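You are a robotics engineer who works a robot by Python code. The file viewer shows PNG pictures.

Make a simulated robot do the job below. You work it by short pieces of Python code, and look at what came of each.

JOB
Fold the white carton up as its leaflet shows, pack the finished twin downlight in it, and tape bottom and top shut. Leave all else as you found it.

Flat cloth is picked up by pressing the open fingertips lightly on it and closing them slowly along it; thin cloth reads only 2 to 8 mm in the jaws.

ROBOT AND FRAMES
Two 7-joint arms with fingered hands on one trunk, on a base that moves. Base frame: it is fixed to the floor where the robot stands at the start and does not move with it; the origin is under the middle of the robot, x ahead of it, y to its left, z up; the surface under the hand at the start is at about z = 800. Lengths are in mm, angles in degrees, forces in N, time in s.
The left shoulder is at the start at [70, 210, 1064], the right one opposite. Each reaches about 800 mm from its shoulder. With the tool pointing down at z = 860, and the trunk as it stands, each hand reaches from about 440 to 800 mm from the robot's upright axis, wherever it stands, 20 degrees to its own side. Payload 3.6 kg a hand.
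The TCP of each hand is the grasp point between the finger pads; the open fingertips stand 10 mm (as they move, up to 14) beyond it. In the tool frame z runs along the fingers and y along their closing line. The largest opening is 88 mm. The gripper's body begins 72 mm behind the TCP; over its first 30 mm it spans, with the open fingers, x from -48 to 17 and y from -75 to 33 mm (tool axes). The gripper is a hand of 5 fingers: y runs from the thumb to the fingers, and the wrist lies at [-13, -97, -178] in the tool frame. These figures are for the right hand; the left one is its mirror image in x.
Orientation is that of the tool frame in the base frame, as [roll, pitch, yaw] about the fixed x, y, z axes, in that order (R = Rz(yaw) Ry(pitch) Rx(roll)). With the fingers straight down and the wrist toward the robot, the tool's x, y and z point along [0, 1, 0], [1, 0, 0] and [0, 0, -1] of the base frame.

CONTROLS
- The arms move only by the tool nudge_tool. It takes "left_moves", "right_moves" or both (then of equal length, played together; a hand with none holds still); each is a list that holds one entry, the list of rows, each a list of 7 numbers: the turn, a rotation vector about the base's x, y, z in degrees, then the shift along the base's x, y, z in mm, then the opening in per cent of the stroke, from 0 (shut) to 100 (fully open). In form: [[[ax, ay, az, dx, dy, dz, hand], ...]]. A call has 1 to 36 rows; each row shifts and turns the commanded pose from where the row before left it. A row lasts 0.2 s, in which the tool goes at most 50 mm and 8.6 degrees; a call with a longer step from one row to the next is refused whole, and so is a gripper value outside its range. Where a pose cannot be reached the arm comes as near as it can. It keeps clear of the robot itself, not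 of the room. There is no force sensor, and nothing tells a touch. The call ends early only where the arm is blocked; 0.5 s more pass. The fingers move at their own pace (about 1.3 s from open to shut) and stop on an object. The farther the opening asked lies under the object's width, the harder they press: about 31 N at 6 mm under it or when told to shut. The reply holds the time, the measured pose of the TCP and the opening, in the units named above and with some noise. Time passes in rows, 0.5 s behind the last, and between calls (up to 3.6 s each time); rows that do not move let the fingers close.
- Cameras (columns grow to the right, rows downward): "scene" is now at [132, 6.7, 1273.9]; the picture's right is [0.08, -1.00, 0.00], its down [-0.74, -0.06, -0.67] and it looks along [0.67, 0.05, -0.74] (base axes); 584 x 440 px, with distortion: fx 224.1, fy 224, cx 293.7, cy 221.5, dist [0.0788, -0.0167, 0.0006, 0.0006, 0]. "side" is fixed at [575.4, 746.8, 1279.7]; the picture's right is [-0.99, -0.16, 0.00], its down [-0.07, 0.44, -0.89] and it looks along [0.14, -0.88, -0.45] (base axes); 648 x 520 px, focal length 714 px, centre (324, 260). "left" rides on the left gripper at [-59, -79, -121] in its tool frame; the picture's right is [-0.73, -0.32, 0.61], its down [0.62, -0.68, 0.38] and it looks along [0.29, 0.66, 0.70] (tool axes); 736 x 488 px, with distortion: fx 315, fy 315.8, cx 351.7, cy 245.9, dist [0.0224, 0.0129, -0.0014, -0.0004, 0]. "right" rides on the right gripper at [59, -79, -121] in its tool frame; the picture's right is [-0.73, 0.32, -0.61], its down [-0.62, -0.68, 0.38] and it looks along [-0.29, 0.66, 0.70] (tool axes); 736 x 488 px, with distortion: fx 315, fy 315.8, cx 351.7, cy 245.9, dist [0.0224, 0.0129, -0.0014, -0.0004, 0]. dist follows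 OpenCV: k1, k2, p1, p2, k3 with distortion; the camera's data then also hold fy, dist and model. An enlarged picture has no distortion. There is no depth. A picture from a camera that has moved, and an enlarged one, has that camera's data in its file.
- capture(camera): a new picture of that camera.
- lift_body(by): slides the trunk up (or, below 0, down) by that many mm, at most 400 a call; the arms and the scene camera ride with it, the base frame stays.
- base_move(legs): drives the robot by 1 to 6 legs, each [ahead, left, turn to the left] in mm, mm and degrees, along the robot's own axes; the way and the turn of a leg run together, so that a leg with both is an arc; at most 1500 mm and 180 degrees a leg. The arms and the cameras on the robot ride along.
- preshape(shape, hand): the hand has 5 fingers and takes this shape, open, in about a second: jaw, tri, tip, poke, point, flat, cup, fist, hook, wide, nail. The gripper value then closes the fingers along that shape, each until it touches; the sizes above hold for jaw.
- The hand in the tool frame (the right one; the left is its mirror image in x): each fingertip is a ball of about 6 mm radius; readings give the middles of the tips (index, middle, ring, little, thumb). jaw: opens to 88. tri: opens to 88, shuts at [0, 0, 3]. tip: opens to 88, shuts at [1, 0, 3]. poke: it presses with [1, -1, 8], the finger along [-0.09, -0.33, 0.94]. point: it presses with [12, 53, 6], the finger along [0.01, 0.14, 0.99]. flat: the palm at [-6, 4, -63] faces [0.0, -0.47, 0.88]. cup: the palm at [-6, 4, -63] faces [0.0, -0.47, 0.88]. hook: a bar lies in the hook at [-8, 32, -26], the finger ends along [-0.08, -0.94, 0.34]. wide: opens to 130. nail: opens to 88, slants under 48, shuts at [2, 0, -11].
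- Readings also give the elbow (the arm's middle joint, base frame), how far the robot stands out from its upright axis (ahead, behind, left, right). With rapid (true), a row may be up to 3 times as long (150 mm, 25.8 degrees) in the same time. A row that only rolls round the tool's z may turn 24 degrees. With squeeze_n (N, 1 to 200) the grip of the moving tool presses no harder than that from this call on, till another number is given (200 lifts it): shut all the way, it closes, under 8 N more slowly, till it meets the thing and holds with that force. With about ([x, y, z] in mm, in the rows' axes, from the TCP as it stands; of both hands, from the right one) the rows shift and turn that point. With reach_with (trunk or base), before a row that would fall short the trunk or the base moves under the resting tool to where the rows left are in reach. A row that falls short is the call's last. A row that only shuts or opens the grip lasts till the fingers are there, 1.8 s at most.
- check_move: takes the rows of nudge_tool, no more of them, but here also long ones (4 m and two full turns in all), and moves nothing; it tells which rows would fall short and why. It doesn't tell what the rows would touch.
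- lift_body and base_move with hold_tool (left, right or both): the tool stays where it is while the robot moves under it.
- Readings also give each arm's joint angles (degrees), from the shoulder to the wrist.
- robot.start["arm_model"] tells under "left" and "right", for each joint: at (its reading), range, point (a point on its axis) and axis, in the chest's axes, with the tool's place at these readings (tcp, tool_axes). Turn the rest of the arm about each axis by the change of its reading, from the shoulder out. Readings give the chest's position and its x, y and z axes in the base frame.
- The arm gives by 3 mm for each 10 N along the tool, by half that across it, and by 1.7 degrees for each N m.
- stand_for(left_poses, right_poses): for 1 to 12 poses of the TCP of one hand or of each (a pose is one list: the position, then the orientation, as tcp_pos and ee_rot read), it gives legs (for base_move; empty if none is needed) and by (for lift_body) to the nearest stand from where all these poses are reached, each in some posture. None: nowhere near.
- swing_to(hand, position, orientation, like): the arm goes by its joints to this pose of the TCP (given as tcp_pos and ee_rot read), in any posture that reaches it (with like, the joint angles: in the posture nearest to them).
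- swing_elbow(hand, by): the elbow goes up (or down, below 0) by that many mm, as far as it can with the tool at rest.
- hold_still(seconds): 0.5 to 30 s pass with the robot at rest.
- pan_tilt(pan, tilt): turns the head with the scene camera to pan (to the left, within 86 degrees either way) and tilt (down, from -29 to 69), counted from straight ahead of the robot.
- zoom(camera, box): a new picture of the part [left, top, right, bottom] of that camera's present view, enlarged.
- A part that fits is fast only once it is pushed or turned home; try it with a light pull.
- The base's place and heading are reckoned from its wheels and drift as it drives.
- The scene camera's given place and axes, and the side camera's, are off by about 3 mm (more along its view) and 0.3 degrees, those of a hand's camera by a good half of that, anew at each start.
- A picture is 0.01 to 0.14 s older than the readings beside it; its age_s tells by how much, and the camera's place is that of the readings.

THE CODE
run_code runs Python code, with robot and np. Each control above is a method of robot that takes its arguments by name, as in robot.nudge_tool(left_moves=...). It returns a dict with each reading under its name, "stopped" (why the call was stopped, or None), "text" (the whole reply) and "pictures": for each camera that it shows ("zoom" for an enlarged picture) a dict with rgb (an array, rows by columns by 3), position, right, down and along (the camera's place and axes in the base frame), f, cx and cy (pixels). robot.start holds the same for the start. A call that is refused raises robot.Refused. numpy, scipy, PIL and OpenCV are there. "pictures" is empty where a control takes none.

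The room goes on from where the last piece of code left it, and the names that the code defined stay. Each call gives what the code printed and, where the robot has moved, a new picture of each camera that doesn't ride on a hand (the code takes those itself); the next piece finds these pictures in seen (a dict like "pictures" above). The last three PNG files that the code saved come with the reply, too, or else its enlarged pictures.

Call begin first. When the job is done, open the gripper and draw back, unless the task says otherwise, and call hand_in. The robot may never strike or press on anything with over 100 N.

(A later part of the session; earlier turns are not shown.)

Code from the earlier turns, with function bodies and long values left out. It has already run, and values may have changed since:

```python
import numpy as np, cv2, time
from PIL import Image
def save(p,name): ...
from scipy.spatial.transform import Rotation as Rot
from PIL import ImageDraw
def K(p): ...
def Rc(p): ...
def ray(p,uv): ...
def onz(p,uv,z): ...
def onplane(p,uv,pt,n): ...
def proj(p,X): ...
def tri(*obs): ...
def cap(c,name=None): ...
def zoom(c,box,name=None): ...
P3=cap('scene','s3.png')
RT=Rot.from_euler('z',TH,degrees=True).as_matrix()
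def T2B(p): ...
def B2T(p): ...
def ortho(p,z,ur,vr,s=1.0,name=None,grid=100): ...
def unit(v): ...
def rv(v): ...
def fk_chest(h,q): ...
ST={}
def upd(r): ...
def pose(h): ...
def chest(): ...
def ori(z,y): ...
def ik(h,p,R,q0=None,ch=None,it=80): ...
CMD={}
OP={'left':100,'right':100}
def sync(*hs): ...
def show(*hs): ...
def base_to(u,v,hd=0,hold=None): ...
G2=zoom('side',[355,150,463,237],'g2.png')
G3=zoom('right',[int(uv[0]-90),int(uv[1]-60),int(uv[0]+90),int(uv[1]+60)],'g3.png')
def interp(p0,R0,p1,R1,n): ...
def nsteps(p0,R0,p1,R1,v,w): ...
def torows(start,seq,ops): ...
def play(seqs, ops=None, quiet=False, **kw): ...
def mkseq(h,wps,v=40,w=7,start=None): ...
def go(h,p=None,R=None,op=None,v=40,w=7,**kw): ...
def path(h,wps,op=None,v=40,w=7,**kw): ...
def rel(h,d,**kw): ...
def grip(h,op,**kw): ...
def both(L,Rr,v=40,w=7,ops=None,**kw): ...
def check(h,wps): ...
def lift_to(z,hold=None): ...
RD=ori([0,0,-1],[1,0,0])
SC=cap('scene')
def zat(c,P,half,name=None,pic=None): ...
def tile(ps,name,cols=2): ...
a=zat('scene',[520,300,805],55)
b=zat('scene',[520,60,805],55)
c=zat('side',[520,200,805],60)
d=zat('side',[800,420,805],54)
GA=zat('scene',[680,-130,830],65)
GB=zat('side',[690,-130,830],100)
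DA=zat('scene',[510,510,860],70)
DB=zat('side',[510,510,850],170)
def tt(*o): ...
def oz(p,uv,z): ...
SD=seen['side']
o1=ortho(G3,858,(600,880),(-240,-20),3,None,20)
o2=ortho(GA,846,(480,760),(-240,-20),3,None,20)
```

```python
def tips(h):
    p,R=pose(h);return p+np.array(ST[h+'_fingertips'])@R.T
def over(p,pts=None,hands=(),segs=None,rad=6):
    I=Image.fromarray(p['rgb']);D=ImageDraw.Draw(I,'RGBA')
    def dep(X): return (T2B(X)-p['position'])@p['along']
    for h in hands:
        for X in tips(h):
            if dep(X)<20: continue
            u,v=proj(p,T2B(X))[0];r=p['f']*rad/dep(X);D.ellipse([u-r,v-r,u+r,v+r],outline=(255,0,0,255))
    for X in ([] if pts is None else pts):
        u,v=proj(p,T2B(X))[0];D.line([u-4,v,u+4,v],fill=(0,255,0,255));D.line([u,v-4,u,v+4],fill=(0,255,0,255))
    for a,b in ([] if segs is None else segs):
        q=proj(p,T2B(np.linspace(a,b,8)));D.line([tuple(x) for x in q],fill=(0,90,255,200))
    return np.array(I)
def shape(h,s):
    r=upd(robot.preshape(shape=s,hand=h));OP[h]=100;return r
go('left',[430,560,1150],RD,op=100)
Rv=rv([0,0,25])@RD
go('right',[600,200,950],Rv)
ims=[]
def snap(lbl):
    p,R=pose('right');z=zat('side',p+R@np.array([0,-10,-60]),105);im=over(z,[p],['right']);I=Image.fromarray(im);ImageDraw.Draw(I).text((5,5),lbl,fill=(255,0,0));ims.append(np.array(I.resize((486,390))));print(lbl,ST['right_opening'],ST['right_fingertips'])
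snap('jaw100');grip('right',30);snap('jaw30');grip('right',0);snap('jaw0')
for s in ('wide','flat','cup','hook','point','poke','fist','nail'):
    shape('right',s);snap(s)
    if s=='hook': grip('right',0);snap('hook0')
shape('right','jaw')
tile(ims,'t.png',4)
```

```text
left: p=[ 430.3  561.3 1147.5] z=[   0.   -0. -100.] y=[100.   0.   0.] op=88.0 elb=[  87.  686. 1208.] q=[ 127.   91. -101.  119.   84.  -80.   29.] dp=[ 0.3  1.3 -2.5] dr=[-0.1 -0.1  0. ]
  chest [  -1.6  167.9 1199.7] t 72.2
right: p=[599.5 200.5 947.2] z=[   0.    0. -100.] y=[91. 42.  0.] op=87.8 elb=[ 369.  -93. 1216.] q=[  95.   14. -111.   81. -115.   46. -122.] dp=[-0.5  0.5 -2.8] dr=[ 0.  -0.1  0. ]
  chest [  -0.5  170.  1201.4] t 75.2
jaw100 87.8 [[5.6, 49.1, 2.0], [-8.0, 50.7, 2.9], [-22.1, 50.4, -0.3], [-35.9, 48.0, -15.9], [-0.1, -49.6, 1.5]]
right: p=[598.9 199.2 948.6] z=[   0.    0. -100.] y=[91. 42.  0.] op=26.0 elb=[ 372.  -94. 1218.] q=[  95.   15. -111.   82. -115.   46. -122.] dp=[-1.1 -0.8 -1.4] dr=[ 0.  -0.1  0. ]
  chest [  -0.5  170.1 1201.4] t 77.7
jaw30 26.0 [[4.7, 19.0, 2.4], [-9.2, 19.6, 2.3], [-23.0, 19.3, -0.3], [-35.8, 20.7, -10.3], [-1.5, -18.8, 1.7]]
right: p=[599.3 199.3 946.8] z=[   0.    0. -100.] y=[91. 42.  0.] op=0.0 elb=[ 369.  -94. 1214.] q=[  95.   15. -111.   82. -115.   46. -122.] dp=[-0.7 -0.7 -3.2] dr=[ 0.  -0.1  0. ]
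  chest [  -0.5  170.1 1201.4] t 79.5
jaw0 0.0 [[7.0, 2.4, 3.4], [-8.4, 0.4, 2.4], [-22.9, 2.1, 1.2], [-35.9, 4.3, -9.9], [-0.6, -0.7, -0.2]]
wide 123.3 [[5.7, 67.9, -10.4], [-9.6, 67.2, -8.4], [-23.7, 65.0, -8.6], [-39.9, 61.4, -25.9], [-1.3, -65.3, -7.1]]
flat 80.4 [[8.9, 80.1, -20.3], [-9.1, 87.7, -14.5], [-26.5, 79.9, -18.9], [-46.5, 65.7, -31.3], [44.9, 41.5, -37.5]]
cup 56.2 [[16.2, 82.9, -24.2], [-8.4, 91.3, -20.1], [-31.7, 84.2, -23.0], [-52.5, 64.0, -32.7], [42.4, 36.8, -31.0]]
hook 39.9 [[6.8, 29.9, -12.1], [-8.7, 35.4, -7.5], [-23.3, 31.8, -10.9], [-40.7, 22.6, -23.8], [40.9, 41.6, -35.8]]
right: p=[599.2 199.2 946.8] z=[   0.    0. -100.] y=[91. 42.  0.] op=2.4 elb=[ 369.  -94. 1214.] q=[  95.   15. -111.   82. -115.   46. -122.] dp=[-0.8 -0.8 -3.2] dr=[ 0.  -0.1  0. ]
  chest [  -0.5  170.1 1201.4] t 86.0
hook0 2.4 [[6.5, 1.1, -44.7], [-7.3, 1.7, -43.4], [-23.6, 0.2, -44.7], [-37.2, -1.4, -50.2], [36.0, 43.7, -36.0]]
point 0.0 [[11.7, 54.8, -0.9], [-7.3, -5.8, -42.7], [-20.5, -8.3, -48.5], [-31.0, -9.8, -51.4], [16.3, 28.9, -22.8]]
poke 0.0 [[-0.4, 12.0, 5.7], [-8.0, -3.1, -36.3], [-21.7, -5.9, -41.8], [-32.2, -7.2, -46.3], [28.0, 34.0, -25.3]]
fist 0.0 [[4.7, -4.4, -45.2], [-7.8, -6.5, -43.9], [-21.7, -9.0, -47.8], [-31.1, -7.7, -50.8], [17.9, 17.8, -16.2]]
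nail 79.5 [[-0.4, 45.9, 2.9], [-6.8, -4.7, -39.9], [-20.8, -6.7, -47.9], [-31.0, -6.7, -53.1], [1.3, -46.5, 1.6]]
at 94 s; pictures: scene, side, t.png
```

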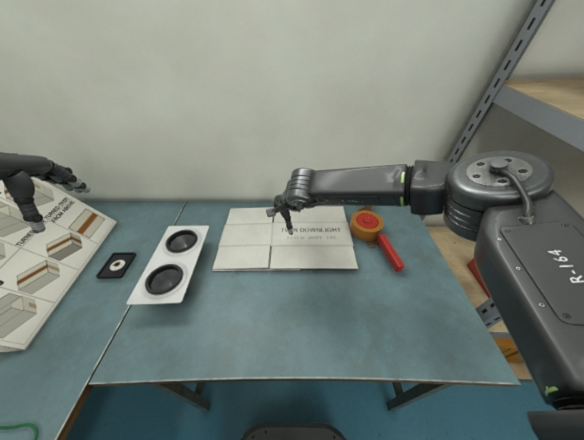

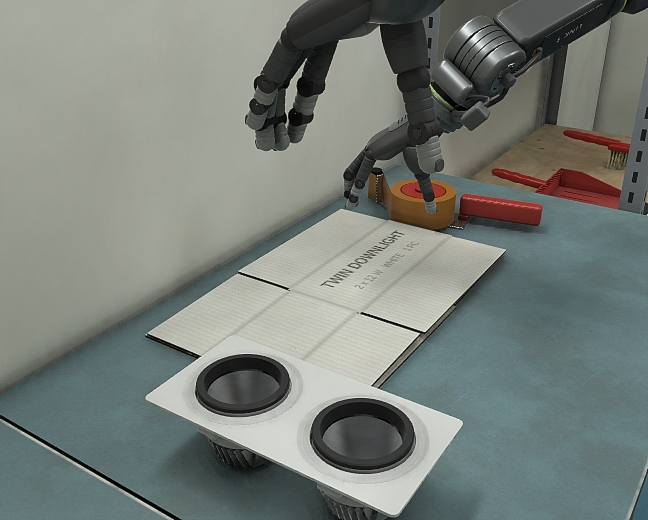

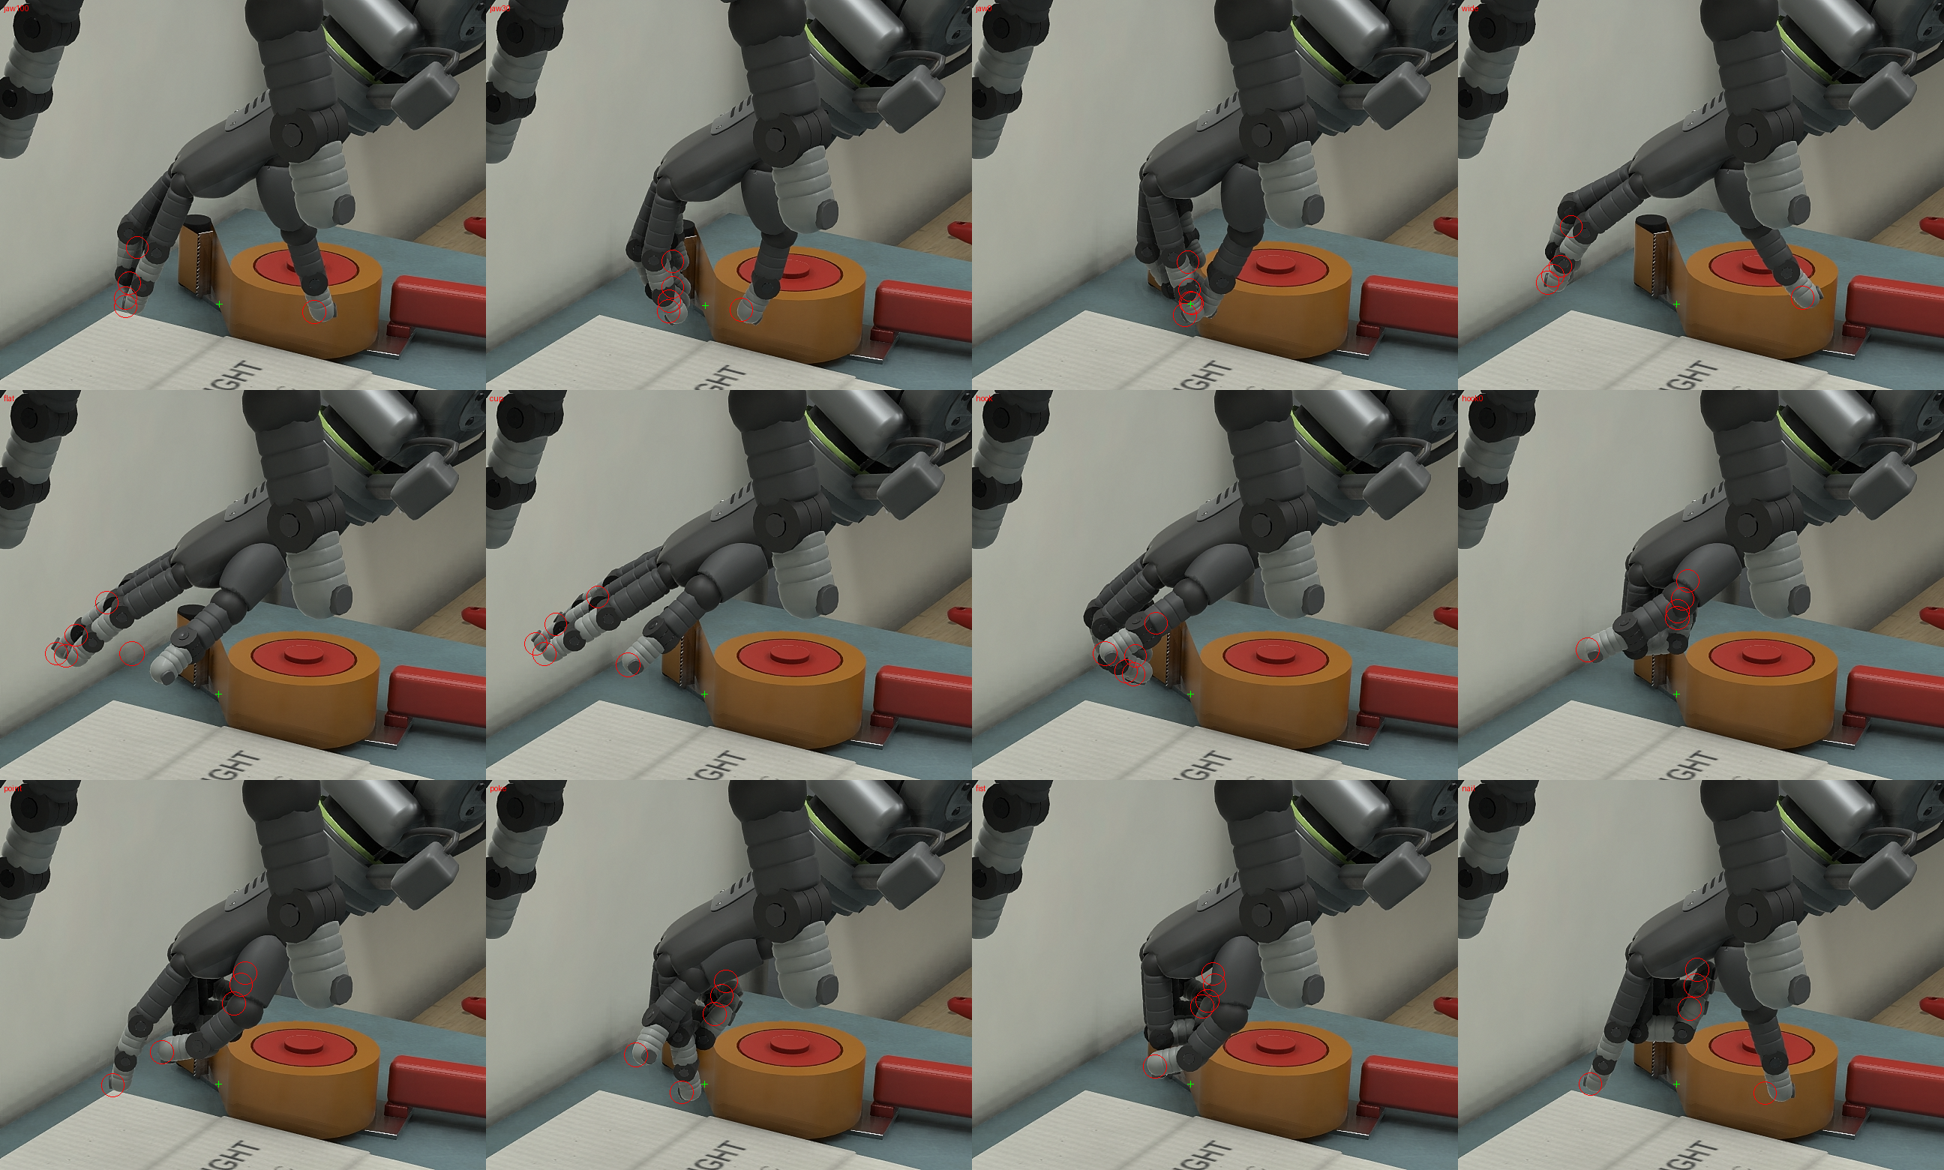

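```python
def azi(*obs):
    A=np.zeros((2,2));b=np.zeros(2)
    for p,uv in obs:
        o,v=ray(p,uv);o=B2T(o)[:2];v=unit(B2T(v)[:2]);M=np.eye(2)-np.outer(v,v);A+=M;b+=M@o
    return np.linalg.solve(A,b)
print('post',azi((SC,(525,290)),(seen['side'],(636,170))),azi((SC,(525,290)),(P3,(308,150))))
print('backpost',azi((SC,(470,130)),(seen['side'],(425,120))))
def goc(h,p=None,R=None,**kw):
    p=CMD[h][0] if p is None else np.array(p,float);R=CMD[h][1] if R is None else R
    q=kw.pop('quiet',False)
    go(h,p,R,quiet=True,**kw);sync(h);kw.pop('op',None);return go(h,p,R,quiet=q,**kw)
def TP(h,i): return np.array(ST[h+'_fingertips'][i],float)
def at(P,R,off): return np.array(P,float)-R@np.array(off,float)
both(([520,400,1000],RD),([520,40,1000],RD))
shape('left','point');shape('right','point')
base_to(80,195,0);lift_to(1150);upd(robot.hold_still(seconds=0.5));sync();show()
print(TP('left',0),TP('right',0))
pl=at([832,375,850],RD,TP('left',0));pr=at([836,10,850],RD,TP('right',0))
check('left',[(pl,RD),pl-[0,0,43],pl-[150,0,43]]);check('right',[(pr,RD),pr-[0,0,43],pr-[150,0,43]])
```

```text
post [ 414.9 -375.1] [ 447.1 -436.8]
backpost [ 812.3 -348.6]
left: p=[525.5 402.6 996.3] z=[  -0.   -0. -100.] y=[100.  -0.  -0.] op=88.0 elb=[ 237.  630. 1234.] q=[ 107.   60. -114.  117.   58.  -59.   68.] dp=[ 5.5  2.6 -3.7] dr=[-0.1  0.  -0.1]
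right: p=[521.2  35.  999. ] z=[  -0.    0. -100.] y=[100.   0.   0.] op=82.9 elb=[ 302. -233. 1256.] q=[ 107.   43. -114.  117. -123.   65.  -95.] dp=[ 1.2 -5.  -1. ] dr=[0.2 0.  0.1]
  chest [  -1.5  168.4 1197.4] t 96.8
base [ 81.3 194.7   0. ] 0.09999999999999787 None
left: p=[609.4 430.3 948.7] z=[  -0.   -0. -100.] y=[100.   0.  -0.] op=80.4 elb=[ 322.  660. 1190.] q=[ 107.   60. -115.  117.   58.  -59.   68.] dp=[0. 0. 0.] dr=[0. 0. 0.]
right: p=[605.2  63.4 950.9] z=[  -0.    0. -100.] y=[100.   0.  -0.] op=0.2 elb=[ 383. -201. 1209.] q=[ 108.   43. -114.  117. -123.   65.  -95.] dp=[0. 0. 0.] dr=[0. 0. 0.]
  chest [  83.4  195.3 1149. ] t 103.5
[-10.6  50.8   0.2] [10.6 48.2  2.6]
left every row is in reach
left fingertips at the last pose, as now bent (base frame): [[777.0, 63.0, 807.0], [732.0, 104.0, 855.0], [735.0, 116.0, 860.0], [740.0, 125.0, 864.0], [751.0, 70.0, 829.0]]
right every row is in reach
right fingertips at the last pose, as now bent (base frame): [[631.0, -271.0, 807.0], [573.0, -266.0, 857.0], [566.0, -277.0, 862.0], [562.0, -286.0, 865.0], [612.0, -258.0, 831.0]]
at 103 s; pictures: scene, side
```

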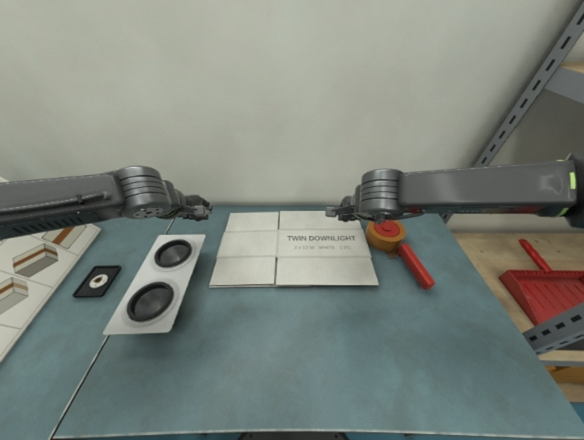

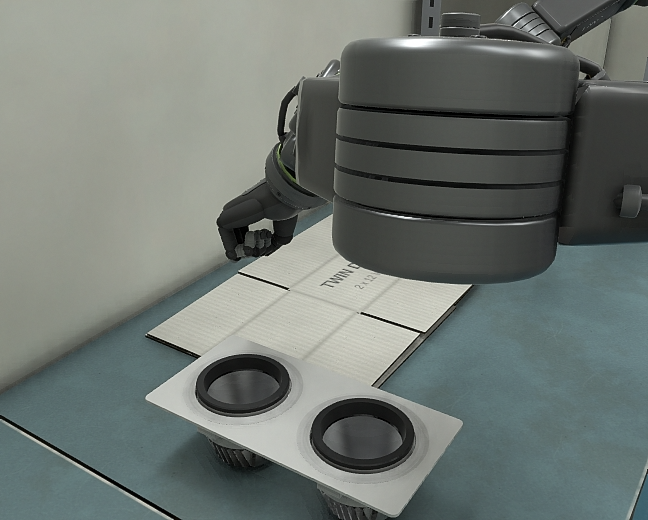

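```python
pl=at([833,340,850],RD,TP('left',0));pr=at([836,50,850],RD,TP('right',0))
both((pl+[0,0,60],RD),(pr+[0,0,60],RD),quiet=True);sync();both((pl,RD),(pr,RD),v=20)
print(tips('left')[0],tips('right')[0])
SC=cap('scene');SD=cap('side')
a=zat('scene',[810,340,820],50);b=zat('scene',[810,50,820],50);c=zat('side',[820,340,820],70);d=zat('side',[820,50,820],70)
edge=[([821,415,802],[821,135,802]),([821,237,812],[821,-42,812]),([860,450,800],[860,-200,800])]
tile([over(x,hands=['left','right'],segs=edge) for x in (a,b,c,d)],'t.png')
```

```text
left: p=[783.5 347.6 849.8] z=[  -0.   -0. -100.] y=[100.   0.  -0.] op=80.4 elb=[ 445.  497. 1127.] q=[  87.   22. -112.   59.   68.  -42.   55.] dp=[ 1.3 -3.  -0.4] dr=[-0.  0.  0.]
right: p=[786.7  37.5 851.7] z=[   1.   -1. -100.] y=[100.   0.   1.] op=0.2 elb=[ 441. -106. 1131.] q=[  88.   23. -113.   59. -111.   41. -126.] dp=[-1.1 -1.9 -0.9] dr=[-0.3 -0.5  0.1]
  chest [  84.9  197.1 1153.8] t 108.1
[834.3 337.  849.6] [834.9  48.1 849.5]
at 108 s; pictures: scene, side, t.png
```

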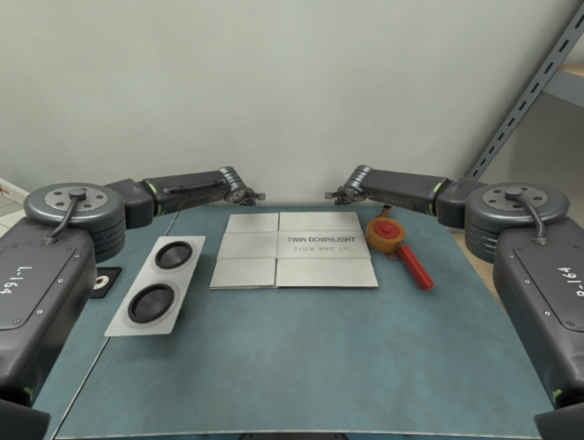

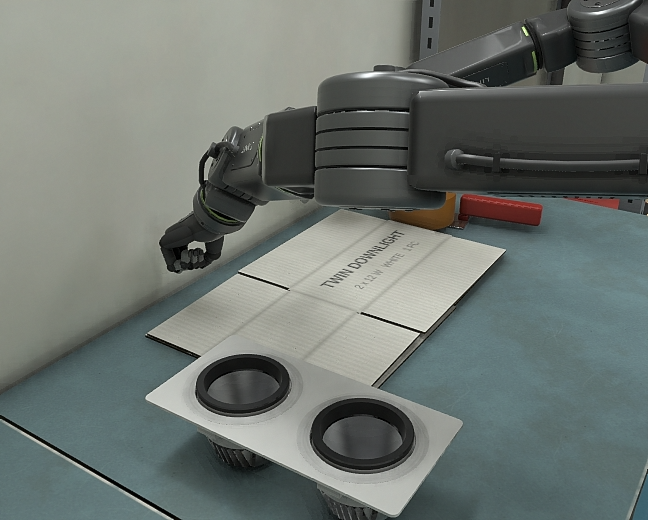

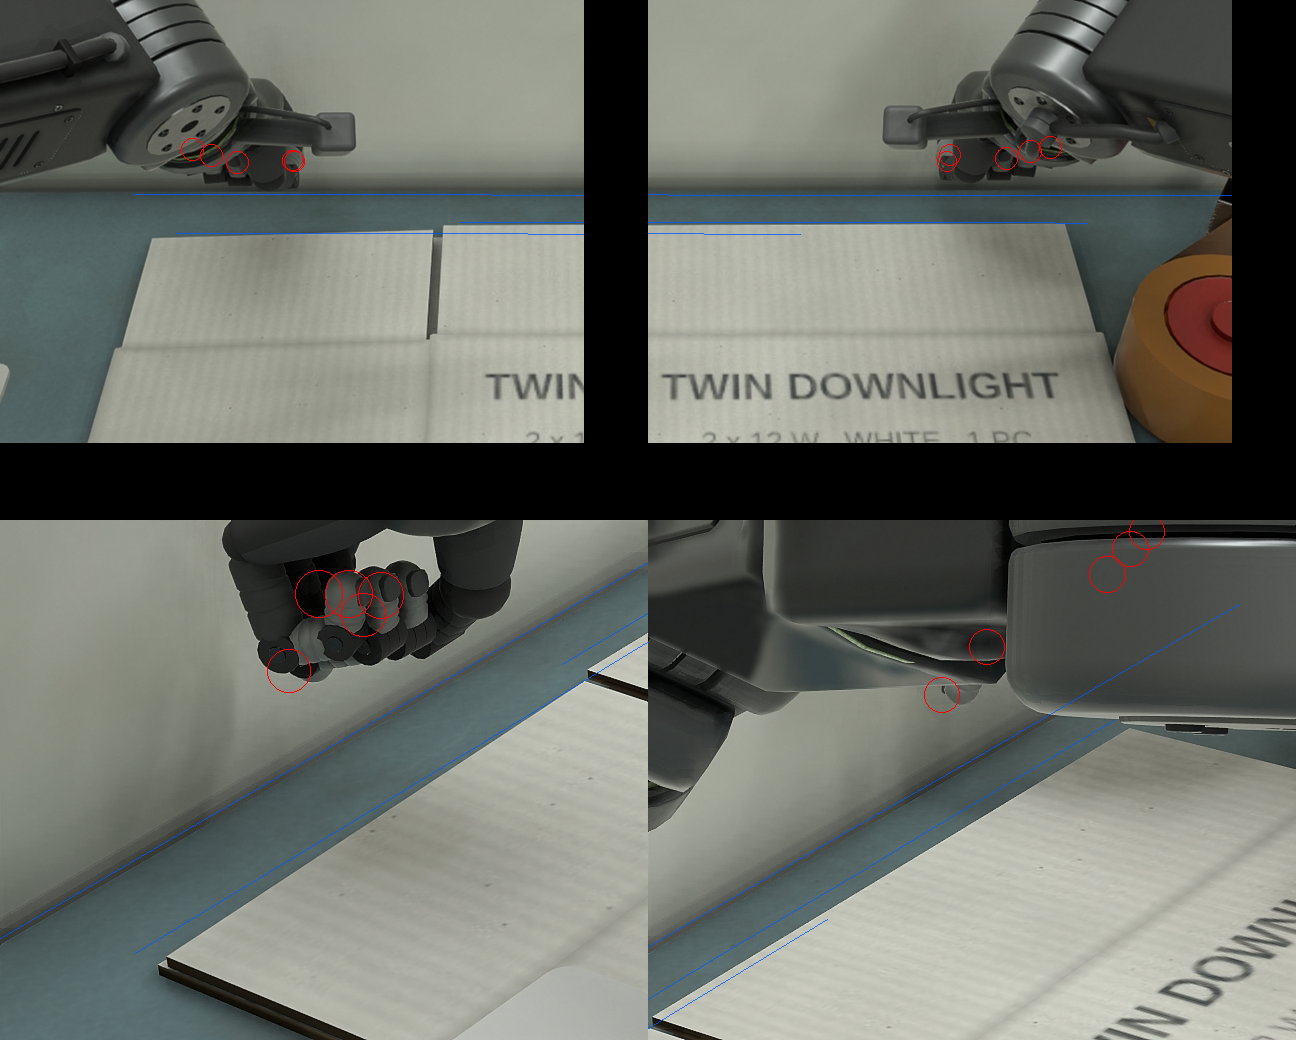

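```python
def rel2(dl,dr=None,**kw):
    dr=dl if dr is None else dr
    return both((CMD['left'][0]+np.array(dl,float),None),(CMD['right'][0]+np.array(dr,float),None),**kw)
rel2([0,0,808-tips('left')[0][2]],[0,0,810-tips('right')[0][2]],v=8)
print(tips('left')[0],tips('right')[0])
rel2([-55,0,0],v=10)
print(tips('left')[0],tips('right')[0])
c=zat('side',[770,340,820],90,'t.png')
```

```text
left: p=[785.  348.1 807.8] z=[  -0.   -0. -100.] y=[100.   0.  -0.] op=80.4 elb=[ 445.  487. 1104.] q=[  82.   19. -112.   53.   67.  -38.   54.] dp=[ 2.8 -2.5 -0.8] dr=[-0.  0.  0.]
right: p=[786.7  37.5 812.3] z=[   1.   -0. -100.] y=[100.   0.   1.] op=0.2 elb=[ 446.  -95. 1108.] q=[  83.   20. -113.   54. -113.   38. -126.] dp=[-1.1 -1.9 -0.8] dr=[-0.2 -0.5  0.1]
  chest [  85.1  197.1 1153.8] t 109.9
[835.8 337.5 807.6] [834.9  48.1 810.1]
left: p=[727.8 350.3 808. ] z=[   0.    0. -100.] y=[100.  -0.   0.] op=0.1 elb=[ 426.  535. 1118.] q=[  85.   29. -115.   76.   52.  -43.   72.] dp=[ 0.6 -0.3 -0.6] dr=[-0.  -0.1 -0. ]
right: p=[730.8  37.8 814.2] z=[   1.   -1. -100.] y=[100.   0.   1.] op=80.5 elb=[ 431. -141. 1127.] q=[  86.   30. -116.   76. -127.   43. -108.] dp=[-2.  -1.6  1.1] dr=[-0.3 -0.5  0.1]
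  chest [  84.6  197.3 1154.1] t 111.5
[781.2 339.8 807.8] [783.6  49.9 815.5]
at 112 s; pictures: scene, side, t.png
```

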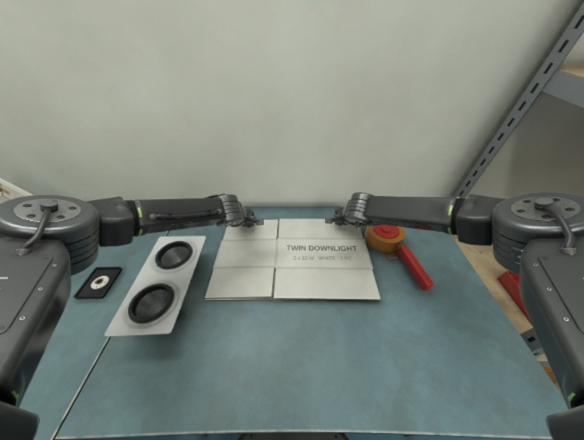

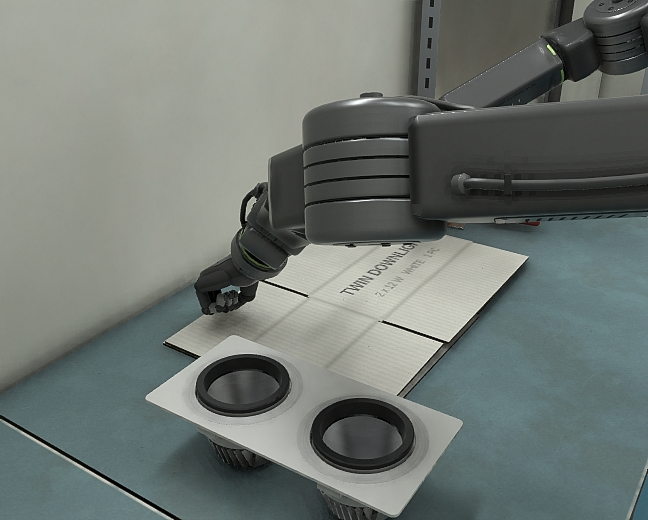

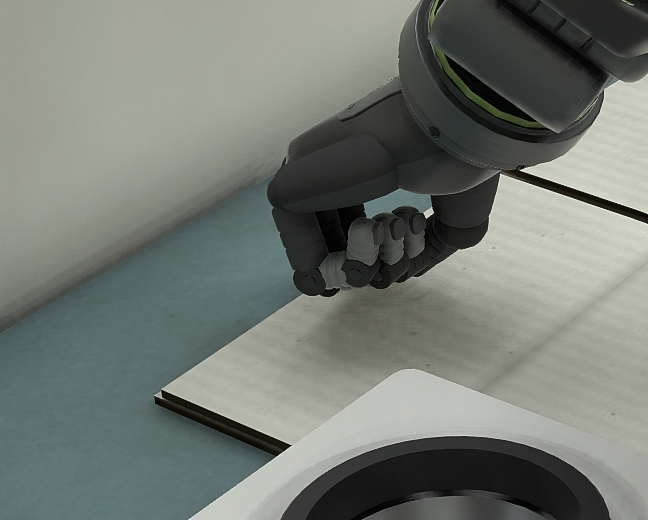

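```python
rel2([0,0,0],[0,0,-4],v=8,quiet=True)
rel2([-110,0,0],v=14)
print(tips('left')[0],tips('right')[0])
base_to(-75,195,0);show()
print(tips('left')[0],tips('right')[0])
```

```text
left: p=[619.  348.9 807.8] z=[   0.    0. -100.] y=[100.  -0.   0.] op=0.1 elb=[ 398.  585. 1127.] q=[  87.   41. -117.  106.   36.  -56.   91.] dp=[ 1.8 -1.7 -0.8] dr=[-0.  -0.1 -0. ]
right: p=[621.9  37.  809.8] z=[   1.   -0. -100.] y=[100.   0.   1.] op=80.6 elb=[ 397. -201. 1126.] q=[  87.   42. -117.  106. -145.   55.  -90.] dp=[-0.9 -2.4  0.7] dr=[-0.2 -0.4  0.1]
  chest [  84.5  196.  1155.9] t 114.6
[672.2 336.5 807.9] [675.1  49.1 810.1]
base [-75.9 199.    0. ] 0.1999999999999993 None
left: p=[462.  351.7 808.7] z=[   0.    0. -100.] y=[100.   0.   0.] op=0.1 elb=[ 242.  591. 1125.] q=[  87.   41. -117.  106.   36.  -56.   91.] dp=[0. 0. 0.] dr=[0. 0. 0.]
right: p=[463.7  38.2 810. ] z=[   1.   -1. -100.] y=[100.   1.   1.] op=0.3 elb=[ 238. -198. 1129.] q=[  87.   42. -117.  106. -145.   55.  -90.] dp=[0. 0. 0.] dr=[0. 0. 0.]
  chest [ -73.7  197.3 1154.9] t 120.7
[515.3 339.4 808.8] [516.8  50.5 810.3]
at 121 s; pictures: scene, side
```

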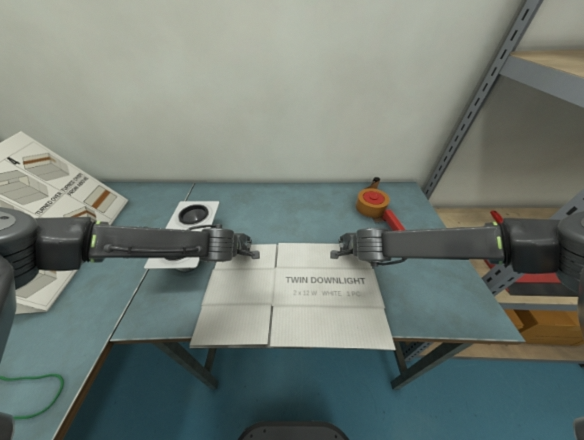

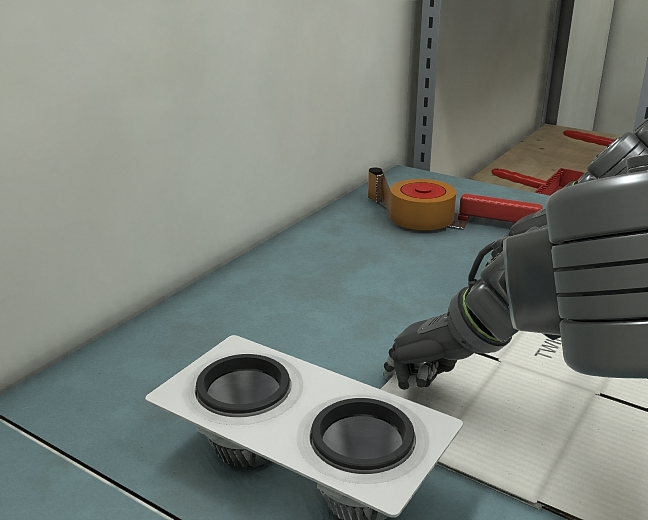

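```python
rel2([8,0,0],v=8,quiet=True);rel2([0,0,160],quiet=True)
go('left',[420,560,1130],quiet=True)
lift_to(1230)
SC=cap('scene')
z=zoom('scene',[150,215,430,400])
ortho(z,808,(150,600),(-120,600),1.6,'o.png',50)
RY=rv([0,0,80])@RD
pr=at([359,428,900],RY,TP('right',0))
check('right',[(pr,RY),pr-[0,0,92],pr-[0,120,92]])
```

```text
right every row is in reach
right fingertips at the last pose, as now bent (base frame): [[453.0, 133.0, 809.0], [436.0, 72.0, 857.0], [446.0, 64.0, 862.0], [454.0, 58.0, 865.0], [435.0, 112.0, 831.0]]
at 127 s; pictures: scene, side, o.png
```

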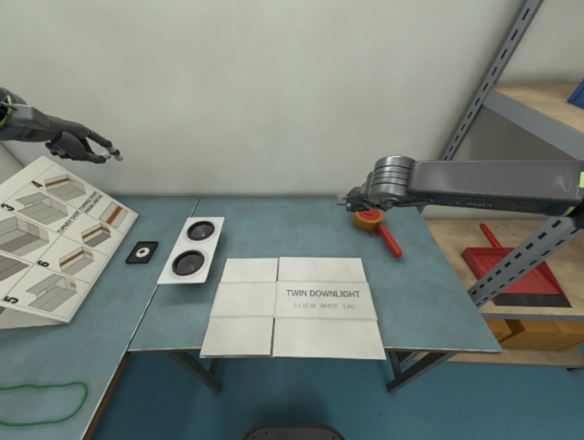

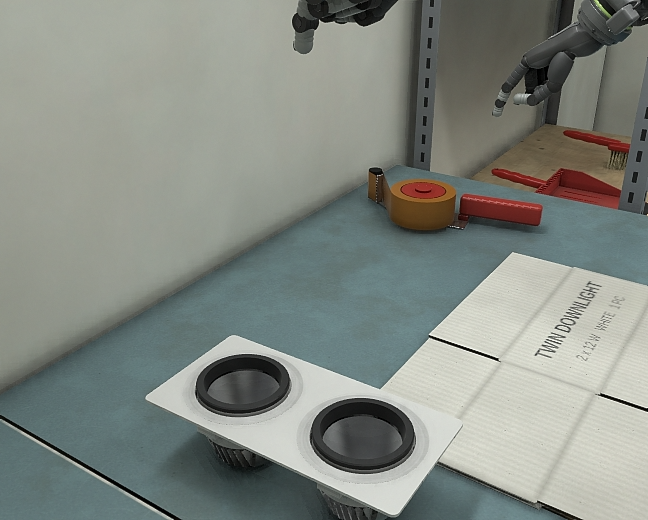

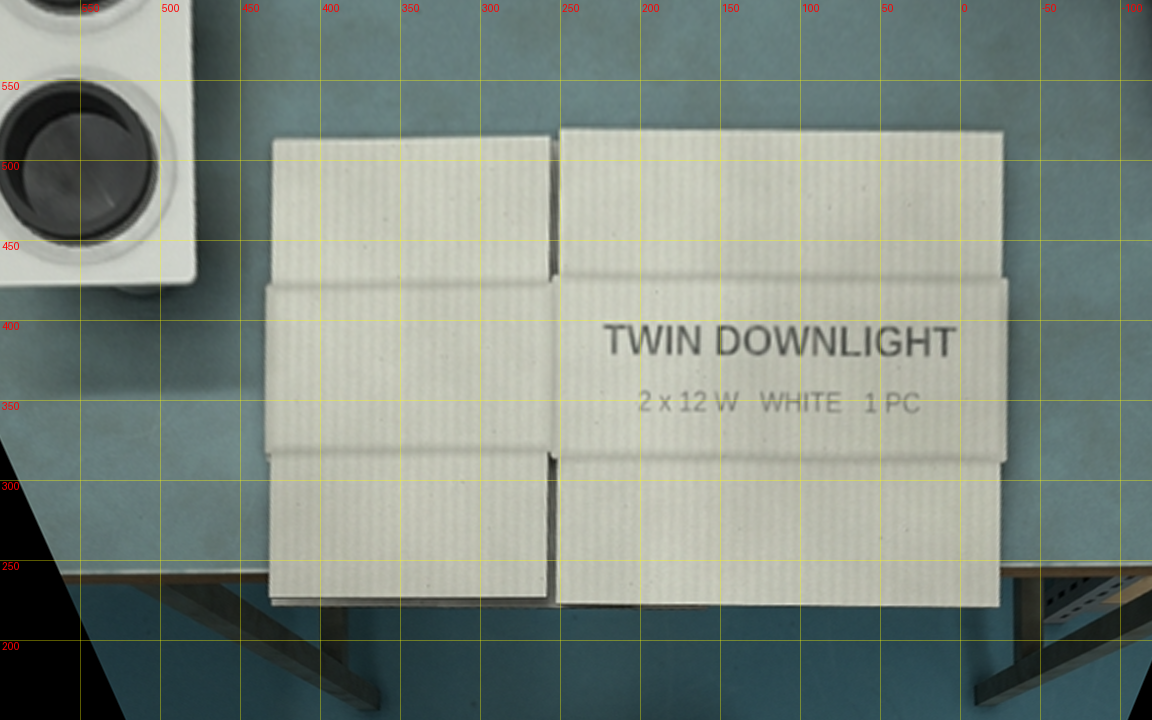

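```python
RY=rv([0,0,85])@RD
f=TP('right',0)
goc('right',at([340,447,920],RY,f),RY)
go('right',at([340,447,830],RY,f),v=15,quiet=True);sync('right')
f=TP('right',0)
go('right',at([368,446,808],RY,f),v=8);print(tips('right')[0])
rel('right',[0,-70,0],v=10);print(tips('right')[0])
```

```text
right: p=[351.4 380.3 923.6] z=[  -0.   -0. -100.] y=[14. 99. -0.] op=0.3 elb=[ 301.   23. 1232.] q=[  93.   -2. -117.   86.  -91.   26. -171.] dp=[  4.1 -12.7   3.6] dr=[-0.1  0.  -3.2]
  chest [ -73.1  199.8 1230. ] t 132.3
right: p=[356.7 378.6 864.2] z=[   1.   -1. -100.] y=[15. 99. -0.] op=0.3 elb=[ 298.   41. 1204.] q=[  88.   -5. -124.   80.  -93.   20. -171.] dp=[-18.6 -13.3  56.2] dr=[-0.  -0.3 -0.4]
  chest [ -73.   200.  1229.4] t 134.7
[352.7 433.  863.9]
right: p=[356.3 307.5 862.5] z=[   1.   -0. -100.] y=[15. 99. -0.] op=0.3 elb=[ 301.  -29. 1205.] q=[  89.    8. -124.   92. -102.   20. -169.] dp=[-19.  -14.5  54.5] dr=[ 0.1 -0.3 -0.4]
  chest [ -72.8  200.6 1224.7] t 136.6
[352.3 361.9 862.3]
at 137 s; pictures: scene, side
```

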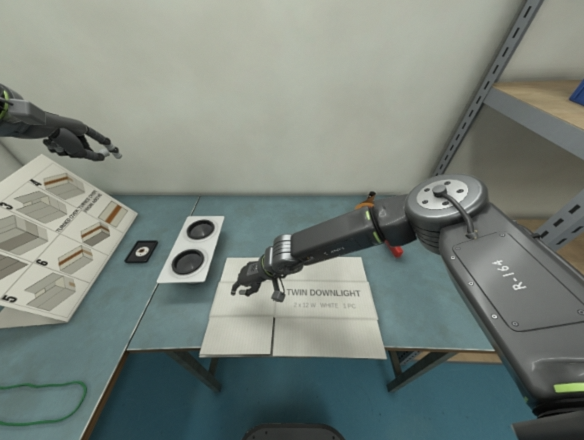

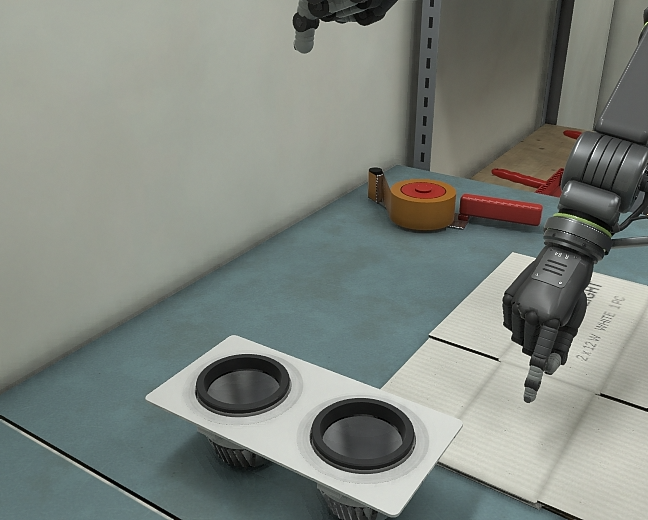

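```python
print(ST['text'])
sync()
def play(seqs,ops=None,quiet=False,tol=9,rtol=3,**kw):
    n=len(next(iter(seqs.values())));ops=ops or {}
    O={h:(list(ops[h]) if h in ops and np.ndim(ops[h]) else [ops.get(h,OP[h])]*n) for h in seqs}
    for a in range(0,n,36):
        args={h+'_moves':[torows(CMD[h],s[a:a+36],O[h][a:a+36])] for h,s in seqs.items()}
        r=upd(robot.nudge_tool(**args,**kw))
        for h,s in seqs.items(): CMD[h]=s[a:a+36][-1];OP[h]=O[h][a:a+36][-1]
        extra=[l for l in r['text'].split('\n') if l.split(':')[0] not in r]
        off=any(np.linalg.norm(pose(h)[0]-CMD[h][0])>tol or np.degrees(Rot.from_matrix(pose(h)[1]@CMD[h][1].T).magnitude())>rtol for h in seqs)
        new={k:r[k] for k in r if k not in KEYS}
        if r['stopped'] or extra or off or new:
            print('STOP/NOTE:',r['stopped'],extra,new);show(*seqs)
            if r['stopped'] or off or new:
                sync(*seqs);raise RuntimeError('stopped or off course')
    if not quiet: show(*seqs)
    return r
KEYS=set(robot.hold_still(seconds=0.5).keys());print(KEYS)
print({k:v for k,v in ST.items() if k not in KEYS})
def flip(q):
    q=np.array(q,float);q[4]+=180 if q[4]<0 else -180;q[5]*=-1;q[6]+=180 if q[6]<0 else -180;return q
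def swing(h,p,R,like=None):
    kw={} if like is None else {'like':[float(x) for x in like]}
    r=upd(robot.swing_to(hand=h,position=[float(x) for x in T2B(p)],orientation=[float(x) for x in Rot.from_matrix(RT@R).as_euler('xyz',degrees=True)],**kw))
    if r['stopped']:print(r['stopped'])
    sync(h);show(h)
go('right',[420,200,1060],rv([0,0,50])@RD)
```

```text
clock: 136.6
left_tcp_pos: [615.2, 338.1, 1201.6]
left_ee_rot: [179.9, 0.1, 65.9]
left_opening: 80.7
left_shape: point
left_fingertips: [[-12.4, 53.2, 0.0], [8.0, -6.2, -46.6], [21.0, -7.9, -52.9], [31.1, -7.5, -57.0], [-15.6, 24.5, -22.5]]
left_joint angles: [127.0, 75.9, -103.5, 108.1, 85.7, -77.0, 32.6]
left_elbow: [356.1, 607.8, 1280.2]
right_tcp_pos: [451.0, 134.4, 862.5]
right_ee_rot: [-179.9, 0.6, 147.3]
right_opening: 0.3
right_shape: point
right_fingertips: [[12.0, 53.2, 0.0], [-8.4, -6.9, -47.0], [-20.6, -8.2, -52.8], [-30.7, -8.3, -55.9], [14.9, 26.3, -21.5]]
right_joint angles: [89.2, 7.7, -123.6, 92.1, -101.5, 19.6, -168.6]
right_elbow: [262.9, -150.1, 1204.7]
right joints allow a turn about the tool's z of: [0.0, 0.0]
trunk travel left (down, up): [-765.0, 175.0]
robot x, y, heading: [12.4, 212.6, -24.0]
stands out: [560.0, 267.0, 569.0, 293.0]
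chest position: [15.8, 212.8, 1224.7]
chest axes: [[0.9138, -0.4063, -0.0027], [0.4063, 0.9138, -0.0013], [0.003, 0.0001, 1.0]]
head pan, tilt: [0.1, 44.9]
{'left_tcp_pos', 'right_joint angles', 'right_shape', 'left_elbow', 'chest axes', 'left_ee_rot', 'right_ee_rot', 'right_tcp_pos', 'head pan, tilt', 'text', 'right_fingertips', 'left_joint angles', 'left_fingertips', 'left_shape', 'trunk travel left (down, up)', 'right_elbow', 'chest position', 'left_opening', 'right_opening', 'clock', 'stopped', 'stands out', 'robot x, y, heading', 'pictures'}
{"left joints allow a turn about the tool's z of": [70.0, -50.0], "right joints allow a turn about the tool's z of": [0.0, 0.0], 'right hand out of reach, approached as far as the arm can': 'row 2 (row 2: joint 7 at its end (1 is at the shoulder); short by 5.0 mm and 0.0 degrees)'}
STOP/NOTE: None [] {"right joints allow a turn about the tool's z of": [120.0, -10.0]}
right: p=[ 421.2  202.9 1061.2] z=[   0.    1. -100.] y=[64. 76.  1.] op=0.3 elb=[ 257. -138. 1323.] q=[ 113.   30. -115.  110.  -98.   39. -143.] dp=[1.2 2.9 1.2] dr=[ 0.3 -0.3 -0.1]
  chest [ -73.6  199.1 1227.8] t 138.8
Traceback (most recent call last):
  File "code25", line 29, in <module>
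    go('right',[420,200,1060],rv([0,0,50])@RD)
    ~~^^^^^^^^^^^^^^^^^^^^^^^^^^^^^^^^^^^^^^^^
  File "code8", line 35, in go
    return play({h:mkseq(h,[(p,R)],v,w)},None if op is None else {h:op},**kw)
  File "code25", line 17, in play
    sync(*seqs);raise RuntimeError('stopped or off course')
                ^^^^^^^^^^^^^^^^^^^^^^^^^^^^^^^^^^^^^^^^^^^
RuntimeError: stopped or off course
at 139 s; pictures: scene, side
```

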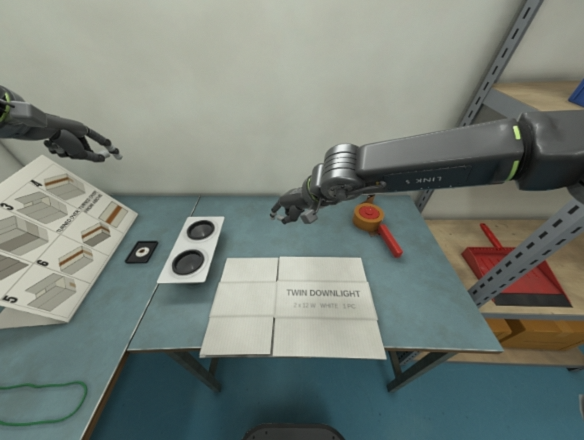

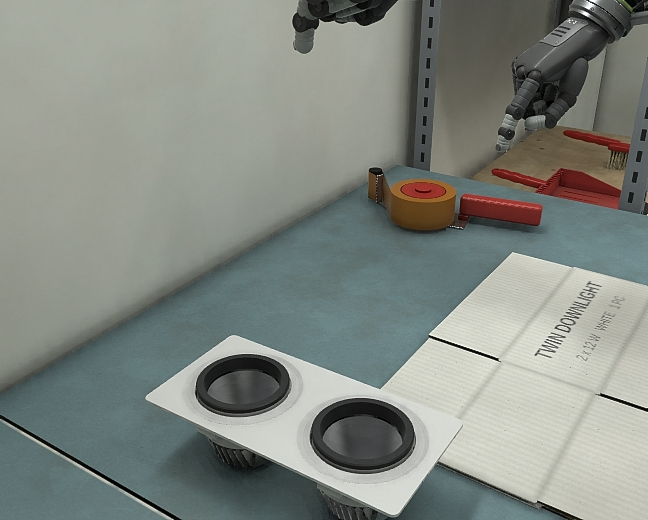

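```python
KEYS|={"left joints allow a turn about the tool's z of","right joints allow a turn about the tool's z of"}
swing('right',[420,180,1080],rv([0,0,55])@RD,like=flip(ST['right_joint angles']))
f=TP('right',0)
goc('right',at([340,447,920],RY,f),RY)
go('right',at([340,447,830],RY,f),v=15,quiet=True);sync('right')
f=TP('right',0)
go('right',at([368,446,808],RY,f),v=8);print(tips('right')[0])
rel('right',[0,-70,0],v=10);print(tips('right')[0])
```

```text
right: p=[ 419.4  179.5 1079.8] z=[  -0.    0. -100.] y=[58. 82. -0.] op=0.3 elb=[ 250. -171. 1293.] q=[ 106.   37. -103.  110.   87.  -47.   22.] dp=[0. 0. 0.] dr=[0. 0. 0.]
  chest [ -73.2  198.8 1228.8] t 142.8
right: p=[348.9 392.4 920.6] z=[   0.   -0. -100.] y=[  9. 100.   0.] op=0.3 elb=[ 296.   19. 1187.] q=[  83.   -0. -106.   83.   84.  -36.    1.] dp=[ 1.6 -0.5  0.6] dr=[-0.  -0.2 -0.3]
  chest [ -73.4  199.8 1233.5] t 145.5
right: p=[373.2 392.6 808.7] z=[  -0.   -0. -100.] y=[  9. 100.  -0.] op=0.3 elb=[ 254.   42. 1078.] q=[ 59.  -5. -92.  60.  76. -40. -23.] dp=[-2.1  0.6  0.7] dr=[0.  0.2 0.1]
  chest [ -73.4  200.1 1233. ] t 148.7
[366.  446.6 808.7]
right: p=[373.8 321.9 808.5] z=[   1.   -0. -100.] y=[  9. 100.  -0.] op=80.5 elb=[ 256.  -30. 1072.] q=[ 58.   9. -92.  75.  74. -40. -22.] dp=[-1.5 -0.   0.5] dr=[-0.1 -0.2  0.1]
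  chest [ -73.4  199.7 1233. ] t 150.7
[367.1 373.3 808.5]
at 151 s; pictures: scene, side
```

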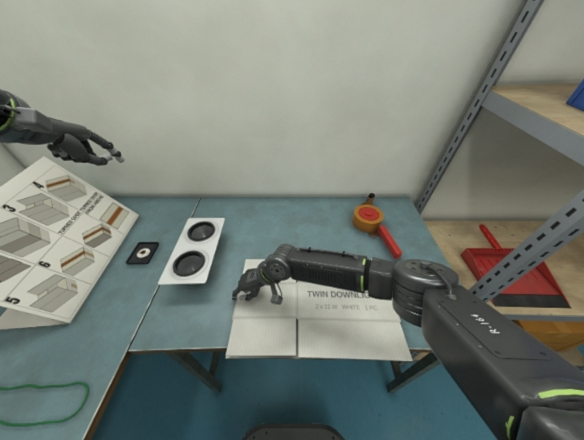

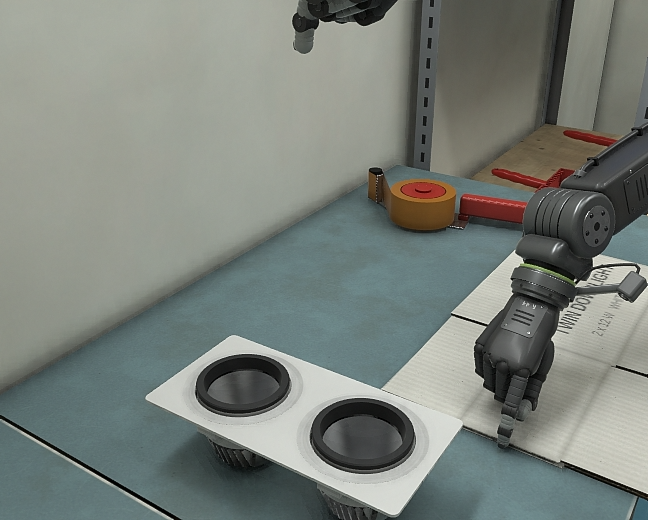

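```python
rel('right',[0,-20,0],v=10,quiet=True);rel('right',[0,8,0],v=8,quiet=True)
path('right',[CMD['right'][0]+[0,0,80],[380,-150,1000]],quiet=True)
shape('right','jaw');shape('left','jaw')
RiR=rv([0,0,90])@RD;RiL=rv([0,0,-90])@RD
both(([370,420,1050],RiL),([370,-185,950],RiR))
upd(robot.pan_tilt(pan=-5,tilt=55))
z=zoom('scene',[150,170,440,370])
ortho(z,808,(150,620),(-250,550),1.6,'o.png',50)
```

```text
left: p=[ 367.7  419.7 1049.2] z=[  -0.    0. -100.] y=[   0. -100.   -0.] op=82.7 elb=[ 137.  681. 1259.] q=[ 102.   67. -106.  108.  125.  -62.  -60.] dp=[-2.3 -0.3 -0.8] dr=[ 0.2  0.  -0. ]
right: p=[ 367.1 -183.7  950.5] z=[  -0.    1. -100.] y=[  0. 100.   1.] op=86.8 elb=[  94. -301. 1193.] q=[ 65.  75. -78.  85. 123. -74. -90.] dp=[-2.9  1.3  0.5] dr=[ 0.4  0.2 -0.1]
  chest [ -72.8  196.4 1234.6] t 162.5
at 164 s; pictures: scene, side, o.png
```

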